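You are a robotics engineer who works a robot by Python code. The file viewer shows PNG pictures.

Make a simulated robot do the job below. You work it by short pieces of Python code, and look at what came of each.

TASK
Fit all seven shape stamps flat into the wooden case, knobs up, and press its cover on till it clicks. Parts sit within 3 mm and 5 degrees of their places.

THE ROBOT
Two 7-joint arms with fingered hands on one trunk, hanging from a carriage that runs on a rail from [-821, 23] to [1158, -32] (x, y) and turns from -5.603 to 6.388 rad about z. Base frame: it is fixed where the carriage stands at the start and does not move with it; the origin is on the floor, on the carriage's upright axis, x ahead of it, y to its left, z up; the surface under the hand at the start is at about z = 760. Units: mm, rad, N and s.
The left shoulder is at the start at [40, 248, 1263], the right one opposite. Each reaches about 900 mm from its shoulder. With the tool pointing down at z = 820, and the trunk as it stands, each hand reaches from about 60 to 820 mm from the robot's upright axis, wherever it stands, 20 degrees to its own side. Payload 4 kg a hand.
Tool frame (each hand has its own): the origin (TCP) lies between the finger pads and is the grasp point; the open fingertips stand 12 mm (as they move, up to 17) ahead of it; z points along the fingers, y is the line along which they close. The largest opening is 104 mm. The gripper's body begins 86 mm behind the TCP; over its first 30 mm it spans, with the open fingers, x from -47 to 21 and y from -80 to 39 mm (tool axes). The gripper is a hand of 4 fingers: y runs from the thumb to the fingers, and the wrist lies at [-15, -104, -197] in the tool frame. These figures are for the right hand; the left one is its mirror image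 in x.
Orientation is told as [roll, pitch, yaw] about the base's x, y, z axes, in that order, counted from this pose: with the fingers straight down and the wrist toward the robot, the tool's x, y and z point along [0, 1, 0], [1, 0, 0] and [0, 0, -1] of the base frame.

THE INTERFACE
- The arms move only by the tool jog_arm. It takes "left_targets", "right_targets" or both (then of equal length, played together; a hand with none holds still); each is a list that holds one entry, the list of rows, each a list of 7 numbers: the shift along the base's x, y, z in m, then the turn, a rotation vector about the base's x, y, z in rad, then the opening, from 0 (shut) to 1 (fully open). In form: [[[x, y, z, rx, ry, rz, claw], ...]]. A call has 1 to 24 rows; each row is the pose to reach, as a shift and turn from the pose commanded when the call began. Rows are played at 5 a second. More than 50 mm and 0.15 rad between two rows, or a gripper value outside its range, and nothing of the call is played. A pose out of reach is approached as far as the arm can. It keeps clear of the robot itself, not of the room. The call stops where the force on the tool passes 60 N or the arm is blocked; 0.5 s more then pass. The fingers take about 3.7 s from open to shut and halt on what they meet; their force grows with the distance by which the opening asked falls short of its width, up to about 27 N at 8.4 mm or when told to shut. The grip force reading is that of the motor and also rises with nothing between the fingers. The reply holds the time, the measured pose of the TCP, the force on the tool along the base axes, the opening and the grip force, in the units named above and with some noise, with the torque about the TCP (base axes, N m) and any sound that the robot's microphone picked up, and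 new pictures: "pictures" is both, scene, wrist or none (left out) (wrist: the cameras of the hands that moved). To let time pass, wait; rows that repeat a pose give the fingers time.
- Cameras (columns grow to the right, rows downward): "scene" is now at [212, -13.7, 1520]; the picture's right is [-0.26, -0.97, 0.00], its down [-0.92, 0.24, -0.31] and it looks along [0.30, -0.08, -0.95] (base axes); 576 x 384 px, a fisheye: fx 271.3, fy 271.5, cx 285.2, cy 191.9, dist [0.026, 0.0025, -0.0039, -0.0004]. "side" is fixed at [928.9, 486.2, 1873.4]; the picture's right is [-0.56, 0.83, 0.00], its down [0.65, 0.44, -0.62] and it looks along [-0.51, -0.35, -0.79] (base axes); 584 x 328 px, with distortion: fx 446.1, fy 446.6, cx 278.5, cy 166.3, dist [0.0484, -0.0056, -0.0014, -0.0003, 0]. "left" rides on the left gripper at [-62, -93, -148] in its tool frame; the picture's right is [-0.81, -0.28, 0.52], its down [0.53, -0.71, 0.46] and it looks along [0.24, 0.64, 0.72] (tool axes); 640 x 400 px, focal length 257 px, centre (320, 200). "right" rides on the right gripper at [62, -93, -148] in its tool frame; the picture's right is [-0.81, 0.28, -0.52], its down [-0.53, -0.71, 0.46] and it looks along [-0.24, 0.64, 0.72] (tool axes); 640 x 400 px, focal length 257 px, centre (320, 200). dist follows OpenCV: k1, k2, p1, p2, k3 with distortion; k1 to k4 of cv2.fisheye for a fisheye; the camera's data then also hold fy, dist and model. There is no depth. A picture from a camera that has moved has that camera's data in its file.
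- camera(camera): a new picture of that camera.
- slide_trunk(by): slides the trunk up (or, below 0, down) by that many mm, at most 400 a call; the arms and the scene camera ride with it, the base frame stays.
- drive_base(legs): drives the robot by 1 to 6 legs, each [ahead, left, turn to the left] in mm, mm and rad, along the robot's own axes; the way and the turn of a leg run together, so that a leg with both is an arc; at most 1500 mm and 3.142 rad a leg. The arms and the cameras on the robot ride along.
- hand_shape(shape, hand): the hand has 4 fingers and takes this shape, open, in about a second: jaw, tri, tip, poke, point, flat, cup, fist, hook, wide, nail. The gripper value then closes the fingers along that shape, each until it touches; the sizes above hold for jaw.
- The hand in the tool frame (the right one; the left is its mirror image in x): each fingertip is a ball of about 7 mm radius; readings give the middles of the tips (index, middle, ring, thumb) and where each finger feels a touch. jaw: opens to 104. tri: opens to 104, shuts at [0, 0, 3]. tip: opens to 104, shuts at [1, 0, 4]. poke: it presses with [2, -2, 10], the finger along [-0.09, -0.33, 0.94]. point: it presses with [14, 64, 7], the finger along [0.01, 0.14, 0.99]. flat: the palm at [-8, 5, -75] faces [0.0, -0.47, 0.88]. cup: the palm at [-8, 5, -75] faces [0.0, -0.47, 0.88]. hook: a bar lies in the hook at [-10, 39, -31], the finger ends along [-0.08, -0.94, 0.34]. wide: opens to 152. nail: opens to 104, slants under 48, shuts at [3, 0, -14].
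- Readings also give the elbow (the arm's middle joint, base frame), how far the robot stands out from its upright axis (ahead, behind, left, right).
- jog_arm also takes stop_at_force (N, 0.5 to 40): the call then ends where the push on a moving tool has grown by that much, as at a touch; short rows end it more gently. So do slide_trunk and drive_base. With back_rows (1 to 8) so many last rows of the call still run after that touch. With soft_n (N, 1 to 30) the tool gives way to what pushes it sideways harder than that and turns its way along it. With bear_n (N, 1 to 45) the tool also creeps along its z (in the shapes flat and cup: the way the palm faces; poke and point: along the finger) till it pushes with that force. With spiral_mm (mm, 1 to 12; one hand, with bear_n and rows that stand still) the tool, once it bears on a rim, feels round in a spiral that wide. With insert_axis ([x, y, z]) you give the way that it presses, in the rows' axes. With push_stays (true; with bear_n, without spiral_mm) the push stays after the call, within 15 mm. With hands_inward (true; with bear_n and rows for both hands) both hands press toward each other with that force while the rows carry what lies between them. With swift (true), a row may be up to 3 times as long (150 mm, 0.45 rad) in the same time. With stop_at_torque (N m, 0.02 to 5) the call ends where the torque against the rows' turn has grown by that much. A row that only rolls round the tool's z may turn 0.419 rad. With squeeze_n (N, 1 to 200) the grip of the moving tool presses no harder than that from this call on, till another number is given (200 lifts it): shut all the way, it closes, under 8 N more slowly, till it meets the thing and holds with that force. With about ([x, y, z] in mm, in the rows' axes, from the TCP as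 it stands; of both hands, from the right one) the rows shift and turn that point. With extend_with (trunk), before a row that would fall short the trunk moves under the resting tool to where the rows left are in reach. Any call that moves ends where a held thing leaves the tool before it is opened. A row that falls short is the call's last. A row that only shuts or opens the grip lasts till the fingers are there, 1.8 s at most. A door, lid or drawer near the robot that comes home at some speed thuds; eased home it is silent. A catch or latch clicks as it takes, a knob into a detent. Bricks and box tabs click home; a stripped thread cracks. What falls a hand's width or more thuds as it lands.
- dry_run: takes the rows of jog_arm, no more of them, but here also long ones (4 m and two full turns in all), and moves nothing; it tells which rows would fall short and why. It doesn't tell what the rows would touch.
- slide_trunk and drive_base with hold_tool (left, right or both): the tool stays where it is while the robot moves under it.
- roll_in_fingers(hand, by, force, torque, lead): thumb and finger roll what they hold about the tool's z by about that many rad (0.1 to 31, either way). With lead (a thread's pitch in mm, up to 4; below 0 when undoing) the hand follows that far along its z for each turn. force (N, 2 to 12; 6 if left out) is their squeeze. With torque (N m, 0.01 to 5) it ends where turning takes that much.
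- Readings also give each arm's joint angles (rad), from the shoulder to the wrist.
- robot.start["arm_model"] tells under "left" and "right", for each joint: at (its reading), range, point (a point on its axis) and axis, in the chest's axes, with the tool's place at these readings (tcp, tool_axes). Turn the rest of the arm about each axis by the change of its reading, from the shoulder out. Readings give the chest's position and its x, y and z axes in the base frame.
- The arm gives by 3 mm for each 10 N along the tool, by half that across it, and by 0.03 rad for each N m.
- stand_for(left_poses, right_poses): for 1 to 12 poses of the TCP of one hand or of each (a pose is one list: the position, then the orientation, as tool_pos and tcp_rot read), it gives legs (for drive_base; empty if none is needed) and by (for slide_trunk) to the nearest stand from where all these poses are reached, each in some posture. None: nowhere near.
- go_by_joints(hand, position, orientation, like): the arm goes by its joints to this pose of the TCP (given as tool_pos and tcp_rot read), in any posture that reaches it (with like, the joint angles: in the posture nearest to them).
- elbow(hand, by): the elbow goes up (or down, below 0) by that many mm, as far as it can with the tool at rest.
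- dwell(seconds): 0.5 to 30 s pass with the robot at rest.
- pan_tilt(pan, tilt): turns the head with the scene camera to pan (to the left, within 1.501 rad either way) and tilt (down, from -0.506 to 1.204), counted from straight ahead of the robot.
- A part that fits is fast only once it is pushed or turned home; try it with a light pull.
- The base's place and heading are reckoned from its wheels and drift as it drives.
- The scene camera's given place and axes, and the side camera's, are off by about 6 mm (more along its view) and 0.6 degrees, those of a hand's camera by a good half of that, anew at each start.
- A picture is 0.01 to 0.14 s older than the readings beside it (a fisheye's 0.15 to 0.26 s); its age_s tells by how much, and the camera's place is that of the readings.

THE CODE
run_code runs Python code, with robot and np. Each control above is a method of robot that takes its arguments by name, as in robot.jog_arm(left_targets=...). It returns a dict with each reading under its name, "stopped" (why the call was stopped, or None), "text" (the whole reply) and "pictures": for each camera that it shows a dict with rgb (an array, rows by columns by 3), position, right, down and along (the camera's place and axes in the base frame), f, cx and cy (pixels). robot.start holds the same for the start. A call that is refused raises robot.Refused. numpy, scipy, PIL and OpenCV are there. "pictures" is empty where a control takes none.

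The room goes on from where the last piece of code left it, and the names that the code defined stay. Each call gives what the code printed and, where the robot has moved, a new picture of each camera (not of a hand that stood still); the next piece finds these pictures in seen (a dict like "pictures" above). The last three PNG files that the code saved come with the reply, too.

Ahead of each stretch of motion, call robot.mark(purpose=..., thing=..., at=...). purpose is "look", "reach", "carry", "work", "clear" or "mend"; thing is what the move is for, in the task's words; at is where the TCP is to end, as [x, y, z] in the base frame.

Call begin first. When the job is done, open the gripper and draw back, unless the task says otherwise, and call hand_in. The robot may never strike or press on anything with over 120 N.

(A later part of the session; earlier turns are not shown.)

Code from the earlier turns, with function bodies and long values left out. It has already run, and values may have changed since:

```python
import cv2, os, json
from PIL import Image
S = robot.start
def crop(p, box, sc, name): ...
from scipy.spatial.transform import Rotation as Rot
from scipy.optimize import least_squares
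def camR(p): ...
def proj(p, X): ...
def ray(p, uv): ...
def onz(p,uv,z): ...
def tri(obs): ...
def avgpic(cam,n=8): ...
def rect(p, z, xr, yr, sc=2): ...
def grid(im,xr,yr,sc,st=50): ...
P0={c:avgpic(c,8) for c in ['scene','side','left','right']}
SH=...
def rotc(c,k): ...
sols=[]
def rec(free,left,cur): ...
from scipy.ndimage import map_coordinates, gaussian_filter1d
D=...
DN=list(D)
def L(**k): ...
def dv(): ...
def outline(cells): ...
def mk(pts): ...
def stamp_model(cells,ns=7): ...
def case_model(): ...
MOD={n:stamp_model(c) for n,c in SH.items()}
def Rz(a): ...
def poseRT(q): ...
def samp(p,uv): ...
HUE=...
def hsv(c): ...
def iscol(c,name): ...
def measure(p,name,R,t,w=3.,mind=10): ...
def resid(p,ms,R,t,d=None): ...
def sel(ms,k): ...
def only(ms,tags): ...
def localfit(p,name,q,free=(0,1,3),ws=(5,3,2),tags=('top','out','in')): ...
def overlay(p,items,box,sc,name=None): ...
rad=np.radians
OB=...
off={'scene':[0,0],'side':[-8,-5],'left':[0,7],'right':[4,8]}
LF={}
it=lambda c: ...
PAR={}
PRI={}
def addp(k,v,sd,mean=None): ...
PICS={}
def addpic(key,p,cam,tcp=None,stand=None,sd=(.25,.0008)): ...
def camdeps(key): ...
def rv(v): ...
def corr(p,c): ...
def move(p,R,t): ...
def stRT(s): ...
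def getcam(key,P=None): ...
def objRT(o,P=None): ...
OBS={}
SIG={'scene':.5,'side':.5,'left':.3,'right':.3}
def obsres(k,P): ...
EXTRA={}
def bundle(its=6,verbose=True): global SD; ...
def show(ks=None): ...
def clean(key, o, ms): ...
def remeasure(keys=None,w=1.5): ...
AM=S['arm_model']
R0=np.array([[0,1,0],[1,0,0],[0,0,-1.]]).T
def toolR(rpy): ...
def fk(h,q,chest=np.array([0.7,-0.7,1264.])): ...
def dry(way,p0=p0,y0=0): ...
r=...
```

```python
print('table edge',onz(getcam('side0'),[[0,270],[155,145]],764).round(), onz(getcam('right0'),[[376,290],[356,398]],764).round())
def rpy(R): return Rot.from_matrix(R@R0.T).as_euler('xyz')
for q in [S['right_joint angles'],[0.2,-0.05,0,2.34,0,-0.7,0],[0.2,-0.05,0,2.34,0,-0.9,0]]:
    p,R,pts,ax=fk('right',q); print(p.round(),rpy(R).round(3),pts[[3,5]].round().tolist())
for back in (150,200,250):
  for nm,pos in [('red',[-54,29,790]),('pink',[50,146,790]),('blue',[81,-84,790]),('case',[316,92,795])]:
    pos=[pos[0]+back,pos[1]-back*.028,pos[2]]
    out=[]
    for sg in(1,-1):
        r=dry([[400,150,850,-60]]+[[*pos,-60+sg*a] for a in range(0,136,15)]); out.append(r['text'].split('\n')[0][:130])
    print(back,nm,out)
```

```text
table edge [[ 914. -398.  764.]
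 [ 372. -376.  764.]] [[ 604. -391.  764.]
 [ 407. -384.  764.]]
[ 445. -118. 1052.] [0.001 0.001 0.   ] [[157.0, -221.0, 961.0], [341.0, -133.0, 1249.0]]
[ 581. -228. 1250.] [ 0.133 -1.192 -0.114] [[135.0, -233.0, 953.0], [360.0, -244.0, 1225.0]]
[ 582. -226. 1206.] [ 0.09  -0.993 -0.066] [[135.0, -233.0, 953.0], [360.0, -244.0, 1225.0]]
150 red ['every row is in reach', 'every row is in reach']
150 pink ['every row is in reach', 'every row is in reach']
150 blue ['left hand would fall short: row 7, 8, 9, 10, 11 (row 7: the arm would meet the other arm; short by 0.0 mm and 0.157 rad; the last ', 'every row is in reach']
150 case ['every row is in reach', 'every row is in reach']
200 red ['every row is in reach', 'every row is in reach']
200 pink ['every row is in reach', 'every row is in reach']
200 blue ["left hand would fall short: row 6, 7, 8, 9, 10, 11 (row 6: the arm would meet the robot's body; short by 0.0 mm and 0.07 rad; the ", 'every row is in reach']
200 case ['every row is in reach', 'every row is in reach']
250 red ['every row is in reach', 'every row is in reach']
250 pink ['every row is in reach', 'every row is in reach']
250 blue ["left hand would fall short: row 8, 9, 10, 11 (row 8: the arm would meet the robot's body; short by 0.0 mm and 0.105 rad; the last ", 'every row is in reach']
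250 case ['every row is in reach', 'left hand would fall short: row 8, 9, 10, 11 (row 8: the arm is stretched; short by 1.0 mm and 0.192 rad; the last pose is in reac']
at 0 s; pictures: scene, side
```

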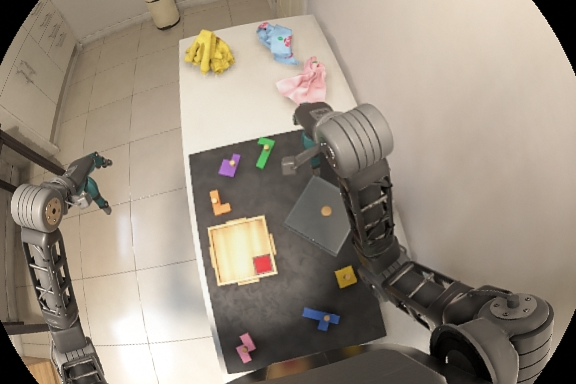

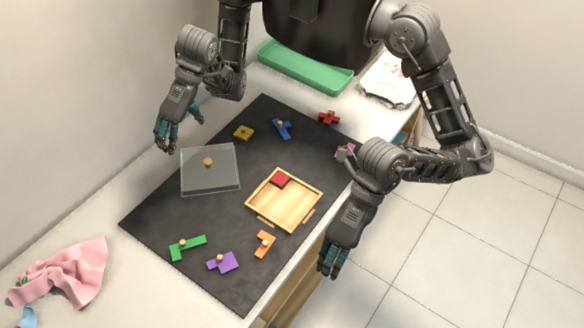

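```python
robot.mark(purpose='clear',thing='right hand out of the way of the stamps and cover',at=[581,-228,1250])
r=robot.go_by_joints(hand='right',position=[581,-228,1250],orientation=[0.133,-1.192,-0.114],like=[0.2,-0.05,0,2.34,0,-0.7,0])
print(r['text'])
robot.mark(purpose='reach',thing='orange L stamp',at=[472,136,794])
r=robot.hand_shape(shape='tri',hand='left'); print(r['text']); LAST=r
```

```text
time_s: 1.9
left_tool_pos: [488.8, 339.3, 1025.7]
left_tcp_rot: [0.0, -0.001, 0.0]
left_wrist_force: [-0.4, 0.3, -0.2]
left_wrist_torque: [0.04, 0.01, 0.0]
left_opening: 103.5
left_gripper_force: 0.1
left_shape: jaw
left_fingertips: [[-7.3, 57.8, 2.1], [11.0, 59.6, 3.8], [28.1, 59.9, 0.0], [-0.2, -58.5, 1.6]]
left_joint angles: [0.162, 0.782, 0.024, 2.201, 0.688, -1.578, 0.412]
left_elbow: [108.4, 475.2, 1041.4]
right_tool_pos: [515.7, -77.5, 1178.9]
right_tcp_rot: [-0.104, -0.678, 0.007]
right_wrist_force: [0.7, 0.1, -0.1]
right_wrist_torque: [0.03, 0.04, -0.02]
right_opening: 103.8
right_gripper_force: 0.1
right_shape: jaw
right_fingertips: [[6.8, 57.8, 2.3], [-10.7, 58.7, 4.1], [-28.2, 58.5, 0.5], [-0.2, -59.4, 2.8]]
right_joint angles: [0.723, 0.358, -0.831, 2.337, -0.281, -1.735, 0.77]
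right_elbow: [263.7, -341.3, 1042.1]
the right forearm leant on something, up to 37 N
trunk travel left (down, up): [-385.0, 378.0]
robot x, y, heading: [-1.5, -2.0, -0.0]
stands out: [574.0, 94.0, 559.0, 417.0]
chest position: [0.7, -0.5, 1263.8]
chest axes: [[1.0, -0.0001, 0.0], [0.0001, 1.0, 0.0002], [0.0, -0.0002, 1.0]]
head pan, tilt: [-0.258, 1.251]
stops so far: 1
stopped (right hand): the arm was blocked; the commanded pose is now the measured one
time_s: 2.9
left_tool_pos: [488.8, 339.3, 1025.9]
left_tcp_rot: [0.0, -0.001, 0.0]
left_wrist_force: [-0.5, -0.7, -0.5]
left_wrist_torque: [-0.01, 0.0, -0.02]
left_opening: 102.1
left_gripper_force: 0.1
left_shape: tri
left_fingertips: [[-8.4, 58.3, 2.4], [8.8, 59.1, 3.9], [26.0, -5.6, -51.9], [0.1, -60.8, 1.8]]
left_joint angles: [0.162, 0.782, 0.026, 2.201, 0.688, -1.578, 0.412]
left_elbow: [108.4, 475.2, 1041.4]
right_tool_pos: [515.6, -77.6, 1178.6]
right_tcp_rot: [-0.104, -0.679, 0.006]
right_wrist_force: [0.1, 0.4, 0.0]
right_wrist_torque: [0.03, -0.03, 0.01]
right_opening: 103.8
right_gripper_force: 0.0
right_shape: jaw
right_fingertips: [[6.8, 57.8, 2.3], [-10.7, 58.7, 4.1], [-28.2, 58.5, 0.5], [-0.2, -59.4, 2.8]]
right_joint angles: [0.721, 0.356, -0.831, 2.337, -0.281, -1.735, 0.768]
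right_elbow: [259.7, -339.5, 1040.4]
trunk travel left (down, up): [-385.0, 378.0]
robot x, y, heading: [-1.5, -2.0, -0.0]
stands out: [574.0, 94.0, 558.0, 417.0]
chest position: [0.7, -0.7, 1263.8]
chest axes: [[1.0, 0.0, 0.0], [0.0, 1.0, 0.0], [0.0, 0.0, 1.0]]
head pan, tilt: [-0.258, 1.251]
stops so far: 1
at 3 s; pictures: scene, right, side
```

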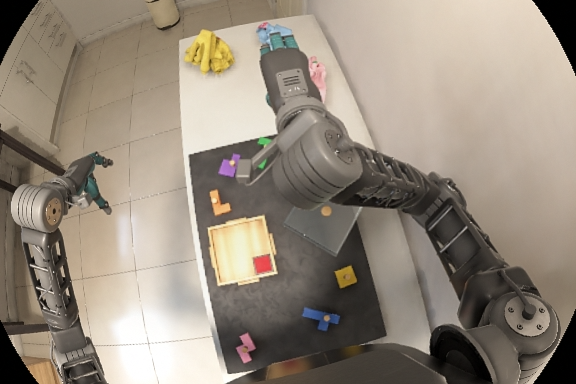

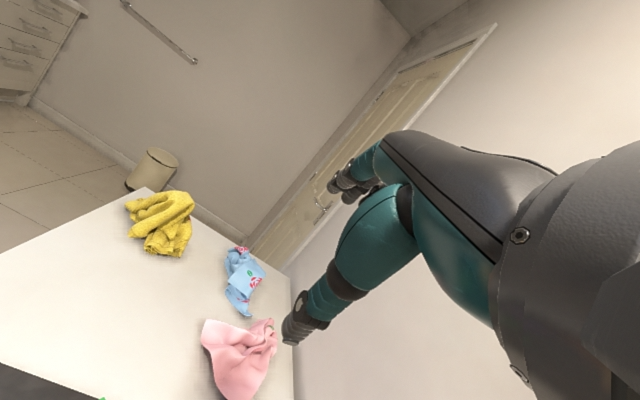

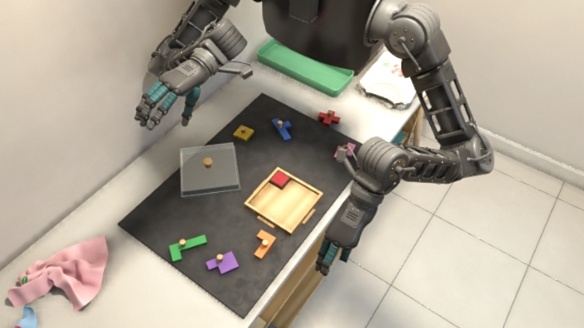

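```python
q=LAST['right_joint angles']; p,R,pts,ax=fk('right',q); sh=pts[1]; wr=pts[5]; el=pts[3]; a=(wr-sh)/np.linalg.norm(wr-sh)
print(p.round(),sh.round(),el.round(),wr.round())
for d in range(-60,21,10): print(d,(sh+rv(a*rad(-d))@(el-sh)).round(),end='; ')
robot.mark(purpose='mend',thing='right elbow off the wall',at=LAST['right_tool_pos'])
r=robot.elbow(hand='right',by=-65); LAST=r
print('\n'.join(l for l in r['text'].split('\n') if not l.startswith('left')))
```

```text
[ 516.  -78. 1180.] [  41. -249. 1264.] [ 262. -341. 1043.] [ 311.  -73. 1268.]
-60 [104. -96. 983.]; -50 [ 132. -138.  971.]; -40 [ 160. -181.  968.]; -30 [ 188. -225.  974.]; -20 [ 215. -266.  989.]; -10 [ 240. -306. 1012.]; 0 [ 262. -341. 1043.]; 10 [ 281. -371. 1081.]; 20 [ 296. -395. 1124.]; time_s: 4.1
right_tool_pos: [516.1, -76.7, 1177.9]
right_tcp_rot: [-0.105, -0.678, 0.007]
right_wrist_force: [-0.1, 1.0, -0.3]
right_wrist_torque: [0.0, 0.04, 0.01]
right_opening: 103.8
right_gripper_force: 0.0
right_shape: jaw
right_fingertips: [[6.8, 57.8, 2.3], [-10.7, 58.7, 4.1], [-28.2, 58.5, 0.5], [-0.2, -59.4, 2.8]]
right_joint angles: [0.454, 0.065, -0.641, 2.335, -0.506, -1.59, 0.431]
right_elbow: [206.2, -249.9, 982.0]
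trunk travel left (down, up): [-385.0, 378.0]
robot x, y, heading: [-1.5, -2.0, -0.0]
stands out: [574.0, 94.0, 558.0, 330.0]
chest position: [0.9, -1.0, 1264.4]
chest axes: [[1.0, -0.0001, 0.0002], [0.0001, 1.0, -0.0003], [-0.0002, 0.0003, 1.0]]
head pan, tilt: [-0.258, 1.251]
stops so far: 1
at 4 s; pictures: scene, side
```

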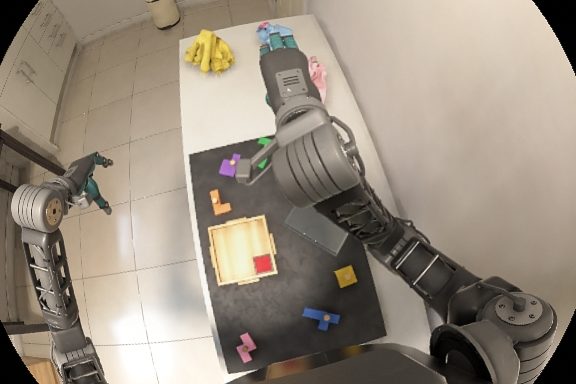

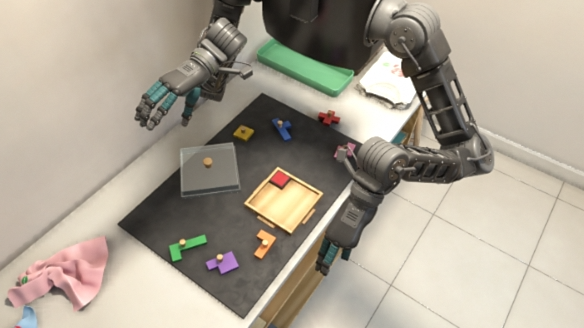

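```python
CMD={h:dict(p=np.array(LAST[h+'_tool_pos'],float),R=toolR(LAST[h+'_tcp_rot']),c=1.0) for h in('left','right')}
LOG=[]
def brief(r,h='left'):
    skip=('trunk travel','robot x','chest','head pan','right' if h=='left' else 'left')
    print(' | '.join(l.replace(h+'_','') for l in r['text'].split('\n') if not l.startswith(skip)))
def prof(n,acc=.3):
    t=(np.arange(n*20)+.5)/(n*20); v=np.minimum(1,np.minimum(t,1-t)/acc); v=v*v*(3-2*v)*.85+.15
    s=np.cumsum(v); return (s/s[-1])[19::20]
def bez(P,s):
    P=[np.array(p,float) for p in P]
    while len(P)>1: P=[a*(1-s)+b*s for a,b in zip(P[:-1],P[1:])]
    return P[0]
def mkrows(pos,R=None,c=None,via=(),n=None,h='left',vmax=35,wmax=.13,acc=.3):
    C=CMD[h]; R=C['R'] if R is None else R; c=C['c'] if c is None else c
    w=Rot.from_matrix(R@C['R'].T).as_rotvec()
    for k in ([n] if n else range(2,25)):
        s=prof(k,acc); P=np.array([bez([C['p'],*via,pos],x) for x in s])-C['p']
        st=np.linalg.norm(np.diff(np.r_[[[0,0,0]],P],axis=0),axis=1).max(); ws=np.diff(np.r_[0,s]).max()*np.linalg.norm(w)
        if st<=vmax and ws<=wmax: break
    return [[*map(float,P[i]/1000),*map(float,w*s[i]),float(c)] for i in range(k)],R,c
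def go(pos,R=None,c=None,via=(),n=None,h='left',vmax=35,wmax=.13,acc=.3,check=True,quiet=False,**kw):
    global LAST
    rows,R,c=mkrows(pos,R,c,via,n,h,vmax,wmax,acc)
    if check:
        d=robot.dry_run(**{h+'_targets':[rows]})
        if 'every row is in reach' not in d['text']: raise RuntimeError(d['text'])
    r=robot.jog_arm(**{h+'_targets':[rows]},**kw); LAST=r
    mp=np.array(r[h+'_tool_pos']); mR=toolR(r[h+'_tcp_rot'])
    LOG.append((h,np.array(pos,float),R,c,r))
    if r['stopped'] or 'bear_n' in kw or 'soft_n' in kw: CMD[h]=dict(p=mp,R=mR,c=c)
    else: CMD[h]=dict(p=np.array(pos,float),R=R,c=c)
    if not quiet: brief(r,h)
    print('  rows',len(rows),'err',(mp-pos).round(2),np.degrees(Rot.from_matrix(mR@R.T).as_rotvec()).round(2),'stopped',r['stopped'])
    return r
pa=CMD['right']['p'].copy(); pb=np.array([560,-205,1275.]); ea=np.array(LAST['right_tcp_rot']); eb=np.array([0.05,-1.2,-0.05])
robot.mark(purpose='mend',thing='right hand out of the way of the stamps and cover',at=pb.tolist())
r=go(pa+.25*(pb-pa),toolR(ea+.25*(eb-ea)),h='right',n=2)
```

```text
time_s: 5.0 | tool_pos: [526.8, -109.4, 1203.6] | tcp_rot: [-0.065, -0.811, -0.004] | wrist_force: [0.2, -0.1, -0.7] | wrist_torque: [0.02, -0.04, -0.02] | opening: 103.8 | gripper_force: 0.1 | shape: jaw | fingertips: [[6.8, 57.8, 2.3], [-10.7, 58.7, 4.1], [-28.2, 58.5, 0.5], [-0.2, -59.4, 2.8]] | joint angles: [0.473, 0.236, -0.593, 2.398, -0.417, -1.478, 0.541] | elbow: [207.9, -306.4, 992.0] | right joints allow a turn about the tool's z of: [1.047, -4.887] | stands out: [579.0, 94.0, 559.0, 383.0] | stops so far: 1
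  rows 2 err [-0.28 -0.62  1.42] [ 0.05 -0.14  0.24] stopped None
at 5 s; pictures: scene, right, side
```

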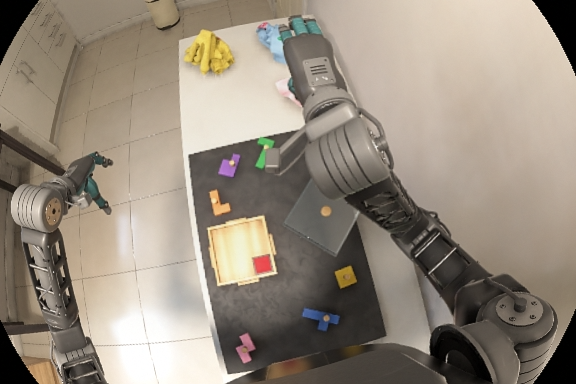

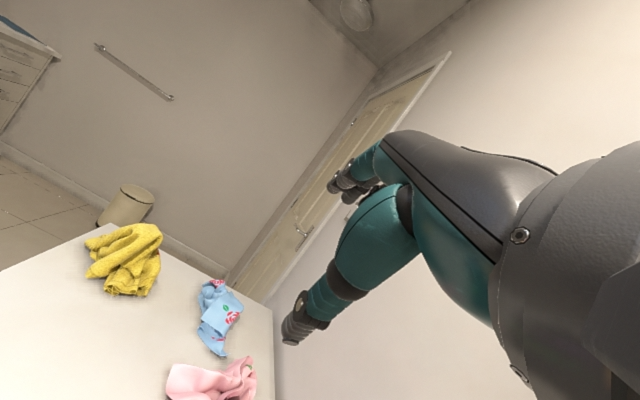

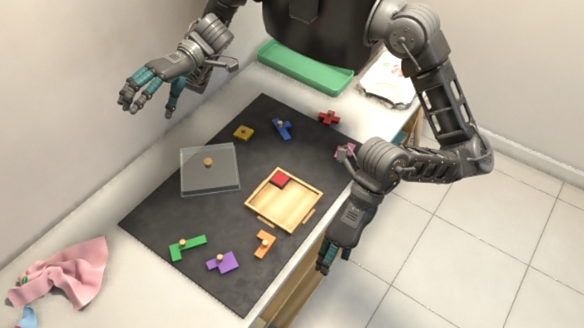

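```python
def Y(deg): return Rz(rad(deg))@R0
robot.mark(purpose='reach',thing='orange L stamp',at=[472,136,793])
r=go([471.6,135.6,835],Y(30),c=.42,via=[[474,150,930]],n=11)
STAND=None
def snap(key,n=4,others=()):
    p=avgpic('left',n); p['tcp']=np.array(LAST['left_tool_pos']); p['tR']=toolR(LAST['left_tcp_rot']); p['tips']=np.array(LAST['left_fingertips']); p['cmd']=dict(CMD['left']); p['q']=LAST['left_joint angles']
    addpic(key,p,'left',p['tcp'],STAND); return p
p=snap('o1')
print(p['sd'],p['tR'].T@(p['position']-p['tcp']), camR(p)@p['tR'])
print(toolR(S['left_tcp_rot']).T@(P0['left']['position']-S['left_tool_pos']),camR(P0['left'])@toolR(S['left_tcp_rot']))
overlay(getcam('o1'),[(n,objRT(n),None) for n in ['orange','purple','green','case']],(0,0,640,400),2.5,'a.png');
```

```text
time_s: 7.7 | tool_pos: [472.3, 135.6, 835.6] | tcp_rot: [-0.001, 0.0, 0.519] | wrist_force: [0.1, 0.0, 0.1] | wrist_torque: [0.0, -0.01, 0.05] | opening: 43.1 | gripper_force: 0.0 | shape: tri | fingertips: [[-9.2, 29.7, 4.5], [8.4, 28.4, 3.7], [25.5, -7.0, -54.7], [0.6, -30.3, 3.1]] | joint angles: [0.164, 0.297, -0.66, 1.944, -0.264, -1.642, 1.154] | elbow: [116.2, 325.6, 953.9] | left joints allow a turn about the tool's z of: [4.538, -0.873] | stands out: [579.0, 94.0, 399.0, 383.0] | stops so far: 1
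  rows 11 err [0.7 0.  0.6] [-0.05 -0.03 -0.26] stopped None
[0. 0. 0.] [ -60.82677186  -93.16602755 -147.73924711] [[-0.81029093 -0.27317405  0.51846364]
 [ 0.53254437 -0.71249407  0.45689024]
 [ 0.24459172  0.64631891  0.72280479]]
[ -61.7         -91.65205412 -147.99172603] [[-0.81019371 -0.2760002   0.51711704]
 [ 0.53328875 -0.71323953  0.45485435]
 [ 0.24328842  0.64429284  0.72504999]]
at 8 s; pictures: scene, left, side, a.png
```

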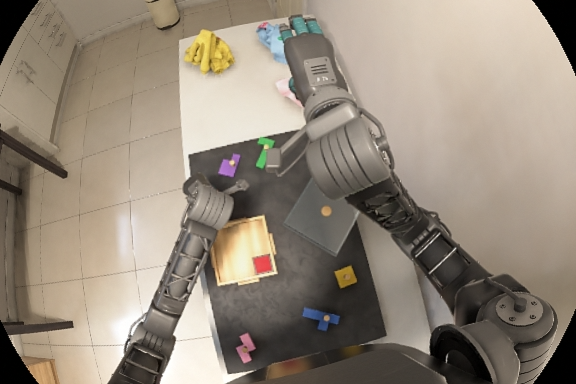

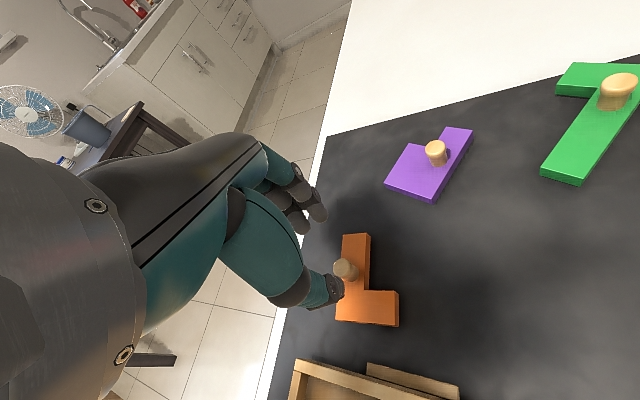

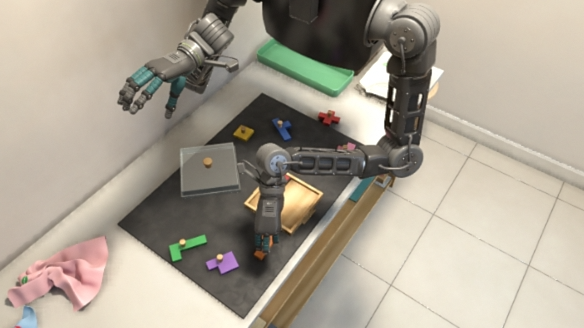

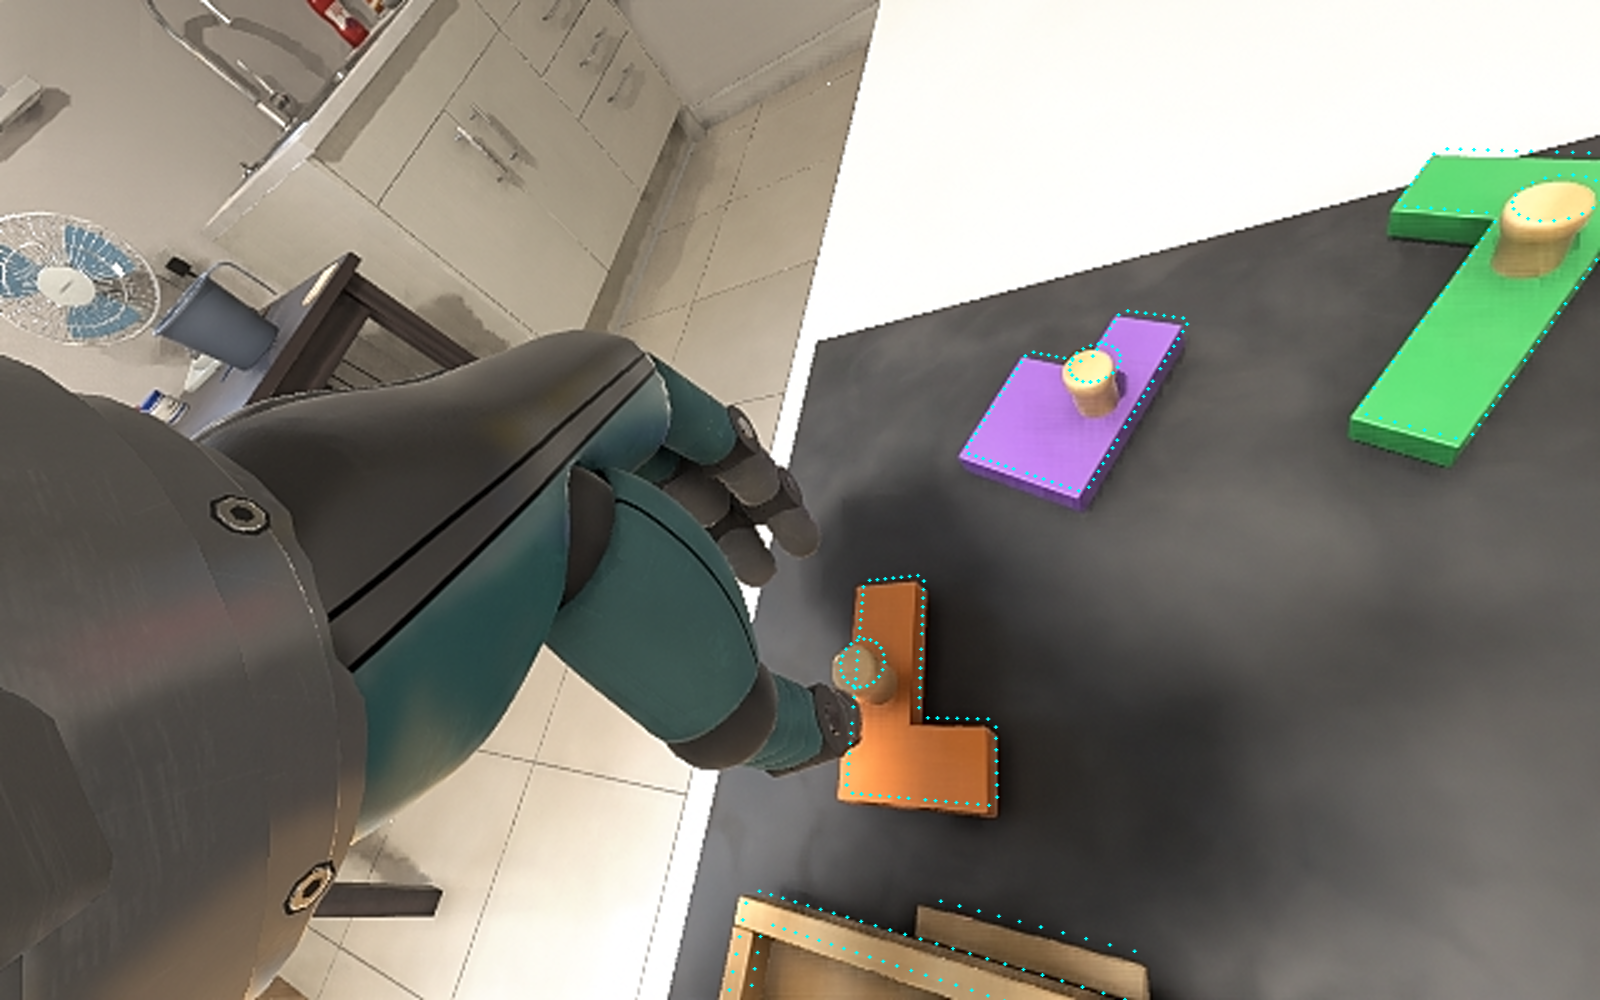

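```python
def iscol(c,name):
    h=hsv(c); h0,w=HUE[name]
    ok=(np.abs((h[...,0]-h0+180)%360-180)<w)
    if name=='case': return (ok&(h[...,1]>.22)&(h[...,2]>.25))|((h[...,1]<.25)&(h[...,2]>.8))
    if name=='orange': return ok&(h[...,1]>.4)&(h[...,2]>.2)
    return ok&(h[...,1]>.2)&(h[...,2]>.2)
def oname(o): return o.split('@')[0]
def q4(o):
    q=PAR['o_'+o]; return np.array([q[0],q[1],PAR['z0'][0],q[2]]) if len(q)==3 else q.copy()
def observe(key,objs,ws=(5,3,2),shift=(0,0)):
    cam=getcam(key)
    for o in objs:
        q0=q4(o); qs=q0.copy(); qs[:2]+=shift; q,ms,st=localfit(cam,oname(o),qs,ws=ws)
        if ms is not None: OBS[key,o]=clean(key,o,ms); print(key,o,(q-q0)[:2].round(2),np.degrees(q[3]-q0[3]).round(2),st)
def stats(keys):
    print('; '.join(f"{k} {len(OBS[k]['idx'])} {np.median(np.abs(obsres(k,PAR))*SIG[PICS[k[0]]['cam']]):.2f}" for k in OBS if k[0] in keys))
for k in ('n_left0','n_right0','n_o1'): PRI[k]=(np.zeros(6),np.array([.4]*3+[.0012]*3))
observe('o1',['orange','purple','green','case'],shift=(-2,2))
bundle(); remeasure(); bundle(); show(['D','cam_left','z0','o_orange','o_purple','o_green','o_case','n_o1','n_left0']); stats(['o1'])
def ov(key,box,sc,name):
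    overlay(getcam(key),[(oname(k[1]),objRT(k[1]),OBS[k]) for k in OBS if k[0]==key],box,sc,name)
ov('o1',(280,220,470,400),7,'a.png'); crop(PICS['o1']['p'],(370,50,640,215),6,'b.png'); crop(PICS['o1']['p'],(280,220,470,400),7,'c.png')
```

```text
o1 orange [-2.39  2.85] -0.04 (61, 0.17)
o1 purple [-2.07  2.43] 0.03 (65, 0.09)
o1 green [-1.95  1.88] -0.26 (70, 0.18)
o1 case [-2.71  2.92] 0.1 (41, 0.15)
{'pitch': (24.95, 0.07), 'shr': (0.52, 0.03), 'th': (12.0, 0.01), 'kr': (7.82, 0.03), 'kh': (31.15, 0.09), 'ci': (75.67, 0.2), 'co': (83.31, 0.22), 'ch': (17.83, 0.18), 'pad': (22.0, 2.0), 'padh': (18.0, 3.0), 'padc': (51.0, 2.0), 'lo': (92.32, 0.24), 'lh': (3.06, 0.43), 'll': (30.0, 0.01), 'vo': (88.0, 3.0), 'vh': (40.0, 10.0), 'vkr': (15.0, 2.0), 'vkh': (70.0, 10.0)}
cam_left [ 3.49  1.1  -1.95 -0.55 -0.24 -0.02] +- [1.49 1.46 1.67 0.1  0.09 0.11]
z0 [769.4] +- [2.03]
o_orange [468.52 133.5    2.49] +- [1.26 1.17 0.16]
o_purple [570.39  60.36 -29.27] +- [1.16 1.1  0.16]
o_green [592.5  -50.37 -35.32] +- [1.22 1.2  0.15]
o_case [313.47  90.24  -1.52] +- [1.52 1.4  0.14]
n_o1 [ 0.23 -0.18  0.19  0.   -0.06 -0.01] +- [0.38 0.38 0.37 0.06 0.06 0.05]
n_left0 [-0.17  0.21 -0.23  0.01  0.02 -0.01] +- [0.38 0.38 0.37 0.06 0.06 0.05]
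('o1', 'orange') 81 0.19; ('o1', 'purple') 85 0.07; ('o1', 'green') 87 0.13; ('o1', 'case') 51 0.17
at 8 s; pictures: a.png, b.png, c.png
```

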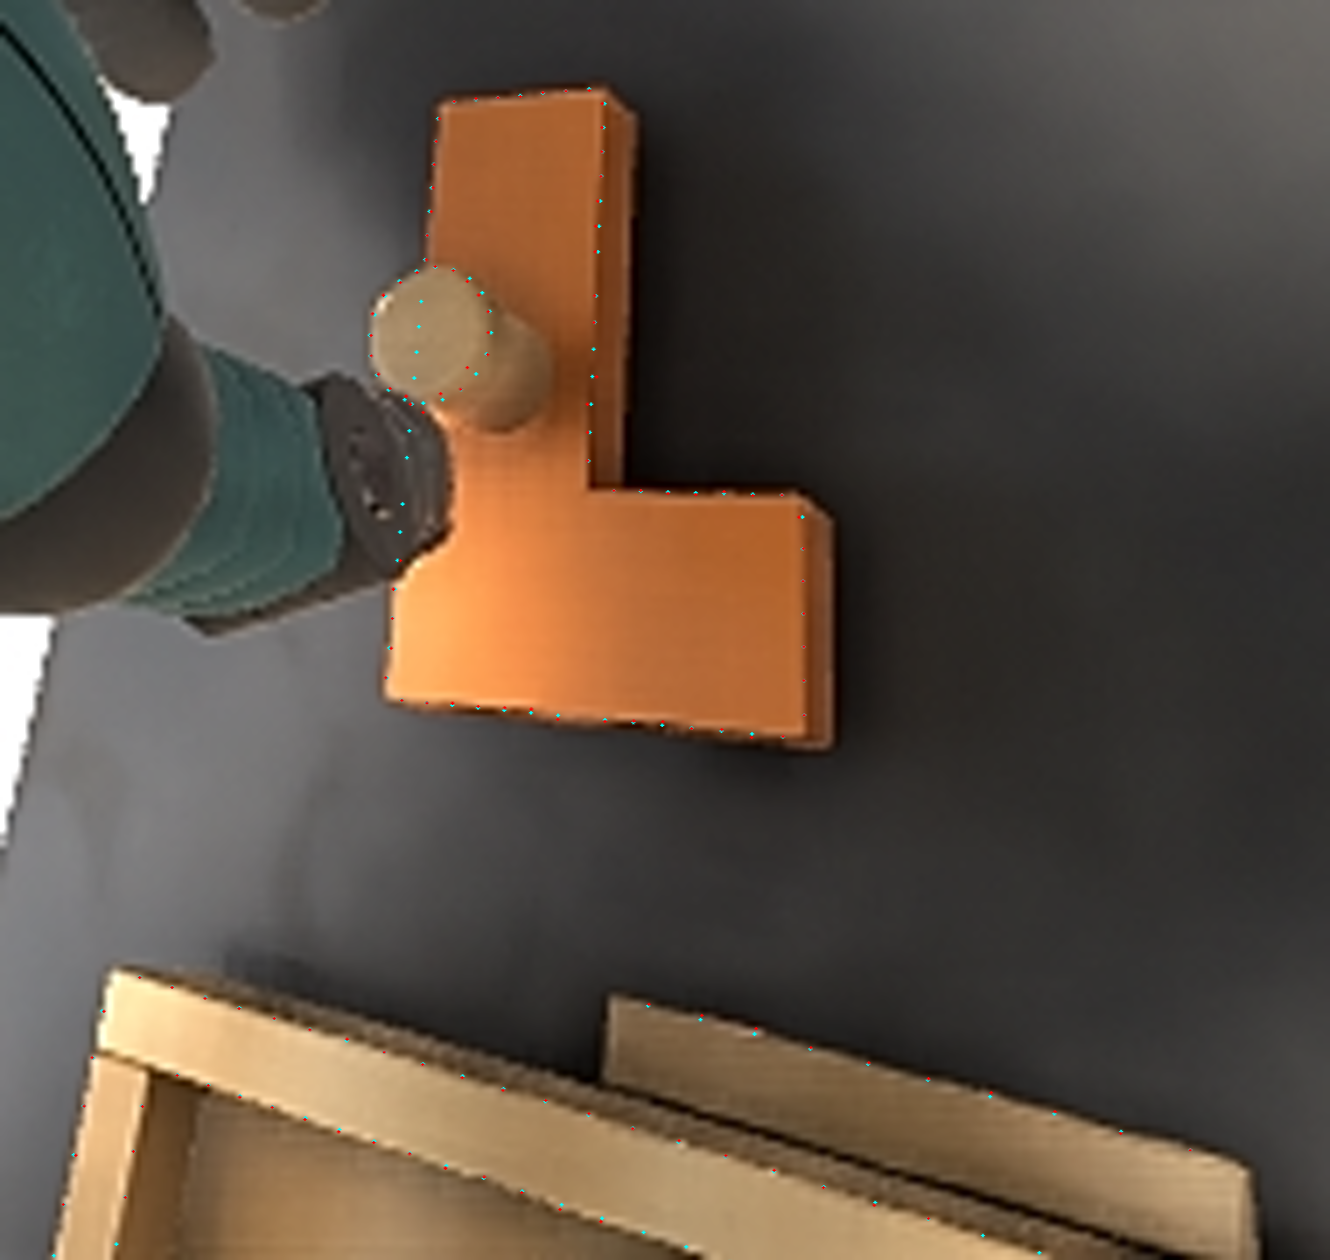

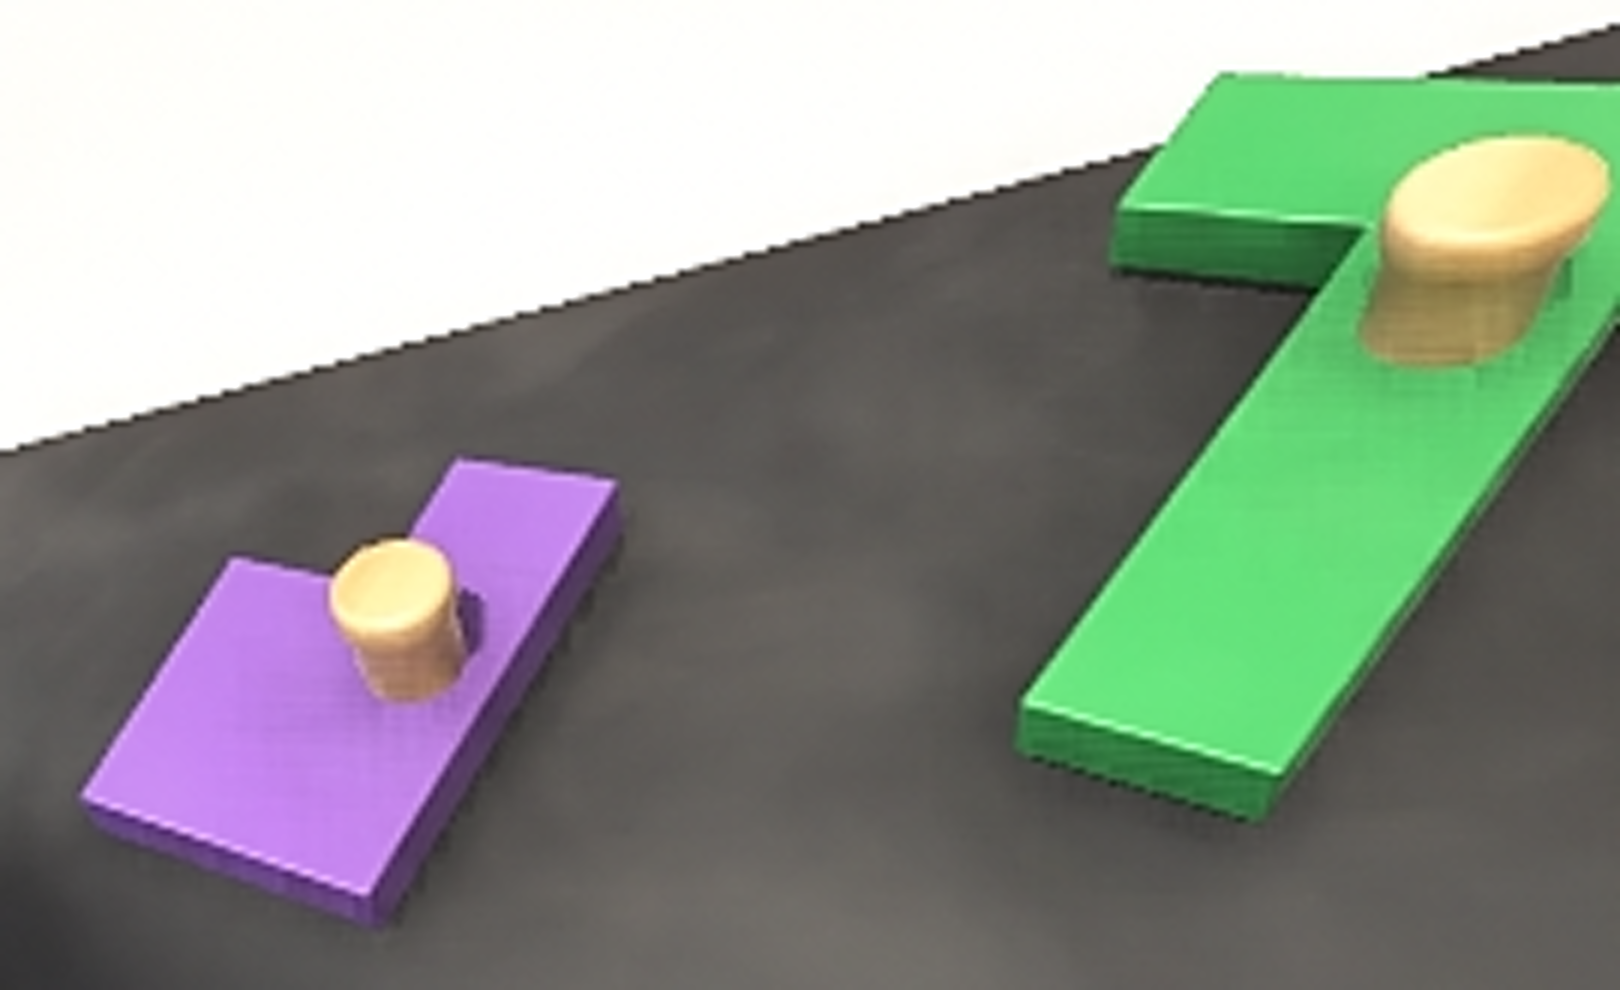

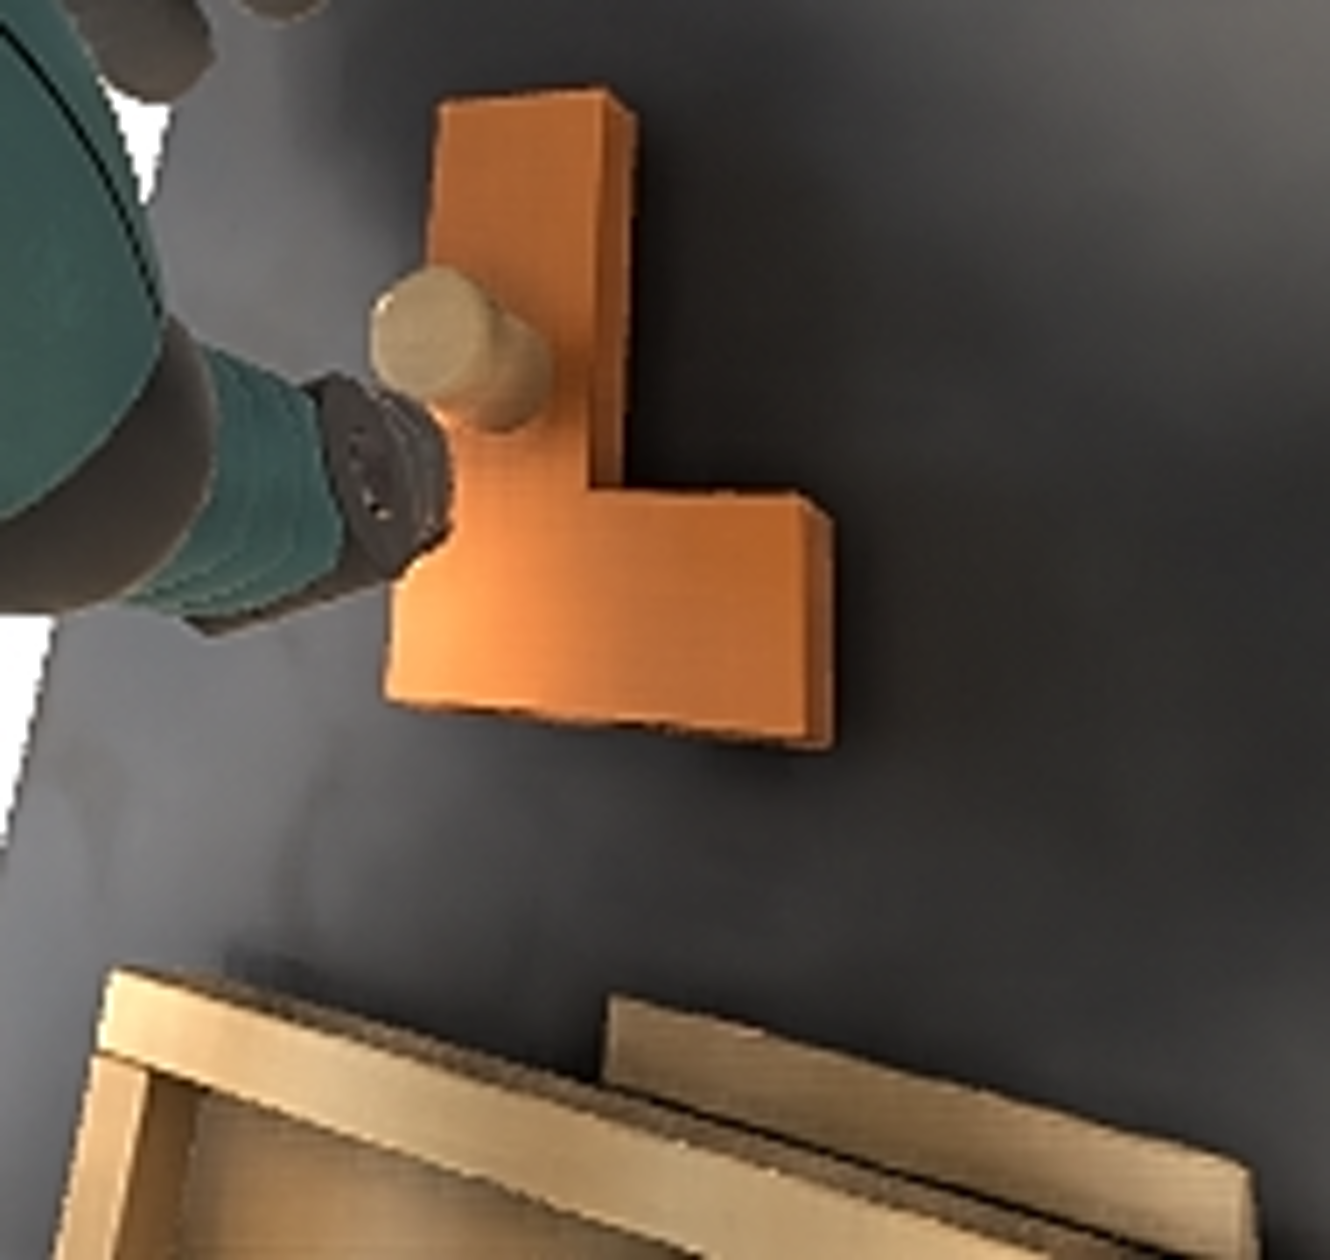

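```python
D.update(shr2=.7,th=9.,kh=28.2,ch=15.,lh=2.,fl=5.); DN=list(D)
def stamp_model(cells,ns=7):
    pts=[]
    for (a,b),n in outline(cells):
        t=(-n[1],n[0])
        for s in np.linspace(-.39,.39,ns):
            u,v=a+.5*n[0]+s*t[0],b+.5*n[1]+s*t[1]
            pts.append(([L(pitch=u,shr=-n[0]),L(pitch=v,shr=-n[1]),L(th=1)],(*t,0),(*n,0),'top'))
            pts.append(([L(pitch=u,shr2=-n[0]),L(pitch=v,shr2=-n[1]),L(th=1)],(*t,0),(*n,0),'cre'))
            pts.append(([L(pitch=u,shr=-n[0]),L(pitch=v,shr=-n[1]),L()],(*t,0),(*n,0),'bot'))
    for a in np.linspace(0,2*np.pi,20,endpoint=False):
        c,s=np.cos(a),np.sin(a)
        pts.append(([L(kr=c),L(kr=s),L(kh=1)],(-s,c,0),(c,s,0),'knob'))
    return mk(pts)
def case_model():
    pts=[]
    for n in [(1,0),(0,1),(-1,0),(0,-1)]:
        t=(-n[1],n[0])
        for s in np.linspace(-.95,.95,36):
            pts.append(([L(co=n[0]+s*t[0]),L(co=n[1]+s*t[1]),L(ch=1)],(*t,0),(*n,0),'out'))
            pts.append(([L(ci=n[0]+s*t[0]),L(ci=n[1]+s*t[1]),L(ch=1)],(*t,0),(-n[0],-n[1],0),'in'))
        for s in np.linspace(-.85,.85,10):
            pts.append(([L(lo=n[0],ll=s*t[0]),L(lo=n[1],ll=s*t[1]),L(lh=1)],(*t,0),(*n,0),'lug'))
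            pts.append(([L(padc=-1,pad=n[0]+s*t[0]),L(padc=-1,pad=n[1]+s*t[1]),L(padh=1)],(*t,0),(*n,0),'pad'))
    return mk(pts)
MOD={n:stamp_model(c) for n,c in SH.items()}; MOD['case']=case_model()
D.update(pitch=25,padc=50,pad=22,padh=15)
DS=dict(pitch=.1,shr=.5,th=3,kr=1,kh=5,ci=2,co=2,ch=4,pad=2,padh=3,padc=1,lo=3,lh=3,ll=.01,vo=3,vh=10,vkr=2,vkh=10,shr2=.5,fl=2)
addp('D',dv(),[DS[k] for k in DN]); PAR['z0']+=3; PRI['z0']=(np.array([765.]),np.array([15.]))
def inside(name,xy,m=0):
    c=np.array(SH[name])*D['pitch']
    return (np.abs(xy[:,None,:]-c[None]).max(2)<D['pitch']/2+m).any(1)
def visible(p,name,R,t,Xo):
    m=MOD[name]; tag=m['tag']; C=R.T@(p['position']-t); V=C-Xo; dist=np.linalg.norm(V,axis=1)
    face=(V*m['N']).sum(1)/V[:,2]; ok=np.ones(len(tag),bool)
    if name in SH:
        wpx=face*D['th']*p['f']/dist*V[:,2]/dist
        ok&=~((tag=='top')&(face>0)); ok&=~((tag=='cre')&(wpx<2.5)); ok&=~((tag=='bot')&(wpx<2.5))
        if p.get('model'): ok|=(tag=='cre')&(face>0)
        xy=Xo[:,:2]+V[:,:2]/V[:,2:]*D['th']; ok&=~((tag=='bot')&inside(name,xy,0))
        for z in np.linspace(D['th'],D['kh'],5):
            xy=Xo[:,:2]+V[:,:2]/V[:,2:]*(z-Xo[:,2:]); ok&=~((tag!='knob')&(np.linalg.norm(xy,axis=1)<9.5))
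    return ok
def measure(p,name,R,t,w=3.,mind=7,mask=None):
    m=MOD[name]; Xo=m['A']@dv(); X=Xo@R.T+t
    uv=proj(p,X); tg=proj(p,X+m['T']@R.T*.5)-uv; tg/=np.linalg.norm(tg,axis=1)[:,None]
    nn=np.c_[-tg[:,1],tg[:,0]]; o=proj(p,X+m['N']@R.T*.5)-uv; nn*=np.sign((nn*o).sum(1))[:,None]
    H,W=p['rgb'].shape[:2]
    dep=(X-p['position'])@p['along']
    ok=(uv[:,0]>4)&(uv[:,0]<W-5)&(uv[:,1]>4)&(uv[:,1]<H-5)&(dep>30)&visible(p,name,R,t,Xo)
    uv=np.where(ok[:,None],uv,10)
    s=np.arange(-w-2.5,w+2.51,.25)
    pr=np.mean([samp(p,uv[:,None]+nn[:,None]*s[None,:,None]+tg[:,None]*k) for k in(-1.2,-.4,.4,1.2)],0)
    gm=np.linalg.norm(gaussian_filter1d(pr,2,axis=1,order=1)*4,axis=2)
    own=iscol(pr,name); wood=iscol(pr,'case'); red=iscol(pr,'red')&(hsv(pr)[...,1]>.5); br=pr.sum(2)
    idx=[];pts=[]
    for i in np.where(ok)[0]:
        tag=m['tag'][i]; best=None
        for j in range(10,len(s)-10):
            if gm[i,j]>=gm[i,j-1] and gm[i,j]>gm[i,j+1] and gm[i,j]>mind:
                a,b=j-7,j+7
                if tag in('top','cre','bot') and not own[i,a]: continue
                if tag in('top','bot') and own[i,j+10] and name not in('orange','yellow'): continue
                if tag in('knob','out','in','lug') and not wood[i,a]: continue
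                if tag=='pad' and not red[i,a]: continue
                if tag in('out','in','lug','cre','pad') and br[i,b]>br[i,a]: continue
                sc=gm[i,j]*np.exp(-.5*(s[j]/(w*.6))**2)
                if best is None or sc>best[0]: best=(sc,j)
        if best:
            j=best[1]; a,b,c=gm[i,j-1:j+2]; d=s[j]+.25*.5*(a-c)/(a-2*b+c)
            q=uv[i]+nn[i]*d; yx=(int(np.clip(round(q[1]),0,H-1)),int(np.clip(round(q[0]),0,W-1)))
            if ('mask' in p and p['mask'][yx]) or (mask is not None and mask[yx]): continue
            idx.append(i); pts.append(q)
    return dict(name=name,idx=np.array(idx,int),uv=np.array(pts).reshape(-1,2))
localfit.__defaults__=((0,1,3),(5,3,2),('top','bot','cre','out','in','pad'))
def corr(p,c):
    R=camR(p); q=dict(p); q['position']=p['position']+R.T@c[:3]; R=rv(c[3:6])@R
    q['right'],q['down'],q['along']=R
    if len(c)>6: q['f']=p['f']+c[6]*57.296; q['cx']=p['cx']+c[7]*57.296; q['cy']=p['cy']+c[8]*57.296
    return q
for c in('left','right'): addp('cam_'+c,np.r_[PAR['cam_'+c],0,-rad(.5),-rad(.5)],np.r_[PRI['cam_'+c][1],rad([.5,.4,.4])],mean=np.r_[np.zeros(7),-rad(.5),-rad(.5)])
for w in(2,1.5,1.2): remeasure(w=w); bundle(4)
show(['D','cam_left','z0','o_orange','o_purple','o_green','o_case','n_o1','n_left0']); stats(['o1'])
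def tipsov(key,name,box=(270,170,370,310),sc=10):
    cam=getcam(key); p=PICS[key]['p']; x0,y0,x1,y1=box
    c=cv2.resize(np.ascontiguousarray((255*(p['rgb'][y0:y1,x0:x1]/255)**.7).astype(np.uint8)),None,fx=sc,fy=sc,interpolation=cv2.INTER_CUBIC)
    for t in p['tips']:
        X=p['tcp']+p['tR']@t; v=X-cam['position']; v/=np.linalg.norm(v); a=np.cross(v,[0,0,1]); a/=np.linalg.norm(a); b=np.cross(v,a)
        an=np.linspace(0,2*np.pi,30)
        for u in proj(cam,X+7*(np.cos(an)[:,None]*a+np.sin(an)[:,None]*b)): cv2.circle(c,(int((u[0]-x0+.5)*sc),int((u[1]-y0+.5)*sc)),1,(0,255,0),-1)
    Image.fromarray(c).save(name)
tipsov('o1','a.png'); ov('o1',(280,50,640,400),4,'b.png')
```

```text
{'pitch': (24.91, 0.06), 'shr': (0.44, 0.05), 'th': (9.64, 0.19), 'kr': (7.77, 0.03), 'kh': (28.91, 0.15), 'ci': (75.72, 0.19), 'co': (83.34, 0.2), 'ch': (15.6, 0.22), 'pad': (21.16, 1.26), 'padh': (15.34, 2.2), 'padc': (50.21, 0.92), 'lo': (92.32, 0.22), 'lh': (0.71, 0.45), 'll': (30.0, 0.01), 'vo': (88.0, 3.0), 'vh': (40.0, 10.0), 'vkr': (15.0, 2.0), 'vkh': (70.0, 10.0), 'shr2': (0.58, 0.06), 'fl': (5.0, 2.0)}
cam_left [ 2.57  0.33 -2.42 -0.6  -0.21 -0.05 -0.28 -0.39 -0.55] +- [1.55 1.45 1.74 0.12 0.1  0.11 0.39 0.32 0.3 ]
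z0 [772.72] +- [2.13]
o_orange [468.41 133.68   2.46] +- [1.24 1.19 0.16]
o_purple [570.17  60.55 -29.34] +- [1.17 1.11 0.16]
o_green [592.23 -50.12 -35.32] +- [1.22 1.17 0.16]
o_case [313.48  90.43  -1.5 ] +- [1.45 1.41 0.15]
n_o1 [ 0.19 -0.13  0.08  0.02 -0.07 -0.02] +- [0.38 0.38 0.37 0.06 0.06 0.05]
n_left0 [-0.14  0.15 -0.09  0.    0.05 -0.01] +- [0.38 0.38 0.37 0.06 0.06 0.05]
('o1', 'orange') 86 0.15; ('o1', 'purple') 120 0.07; ('o1', 'green') 79 0.05; ('o1', 'case') 51 0.14
at 8 s; pictures: a.png, b.png
```

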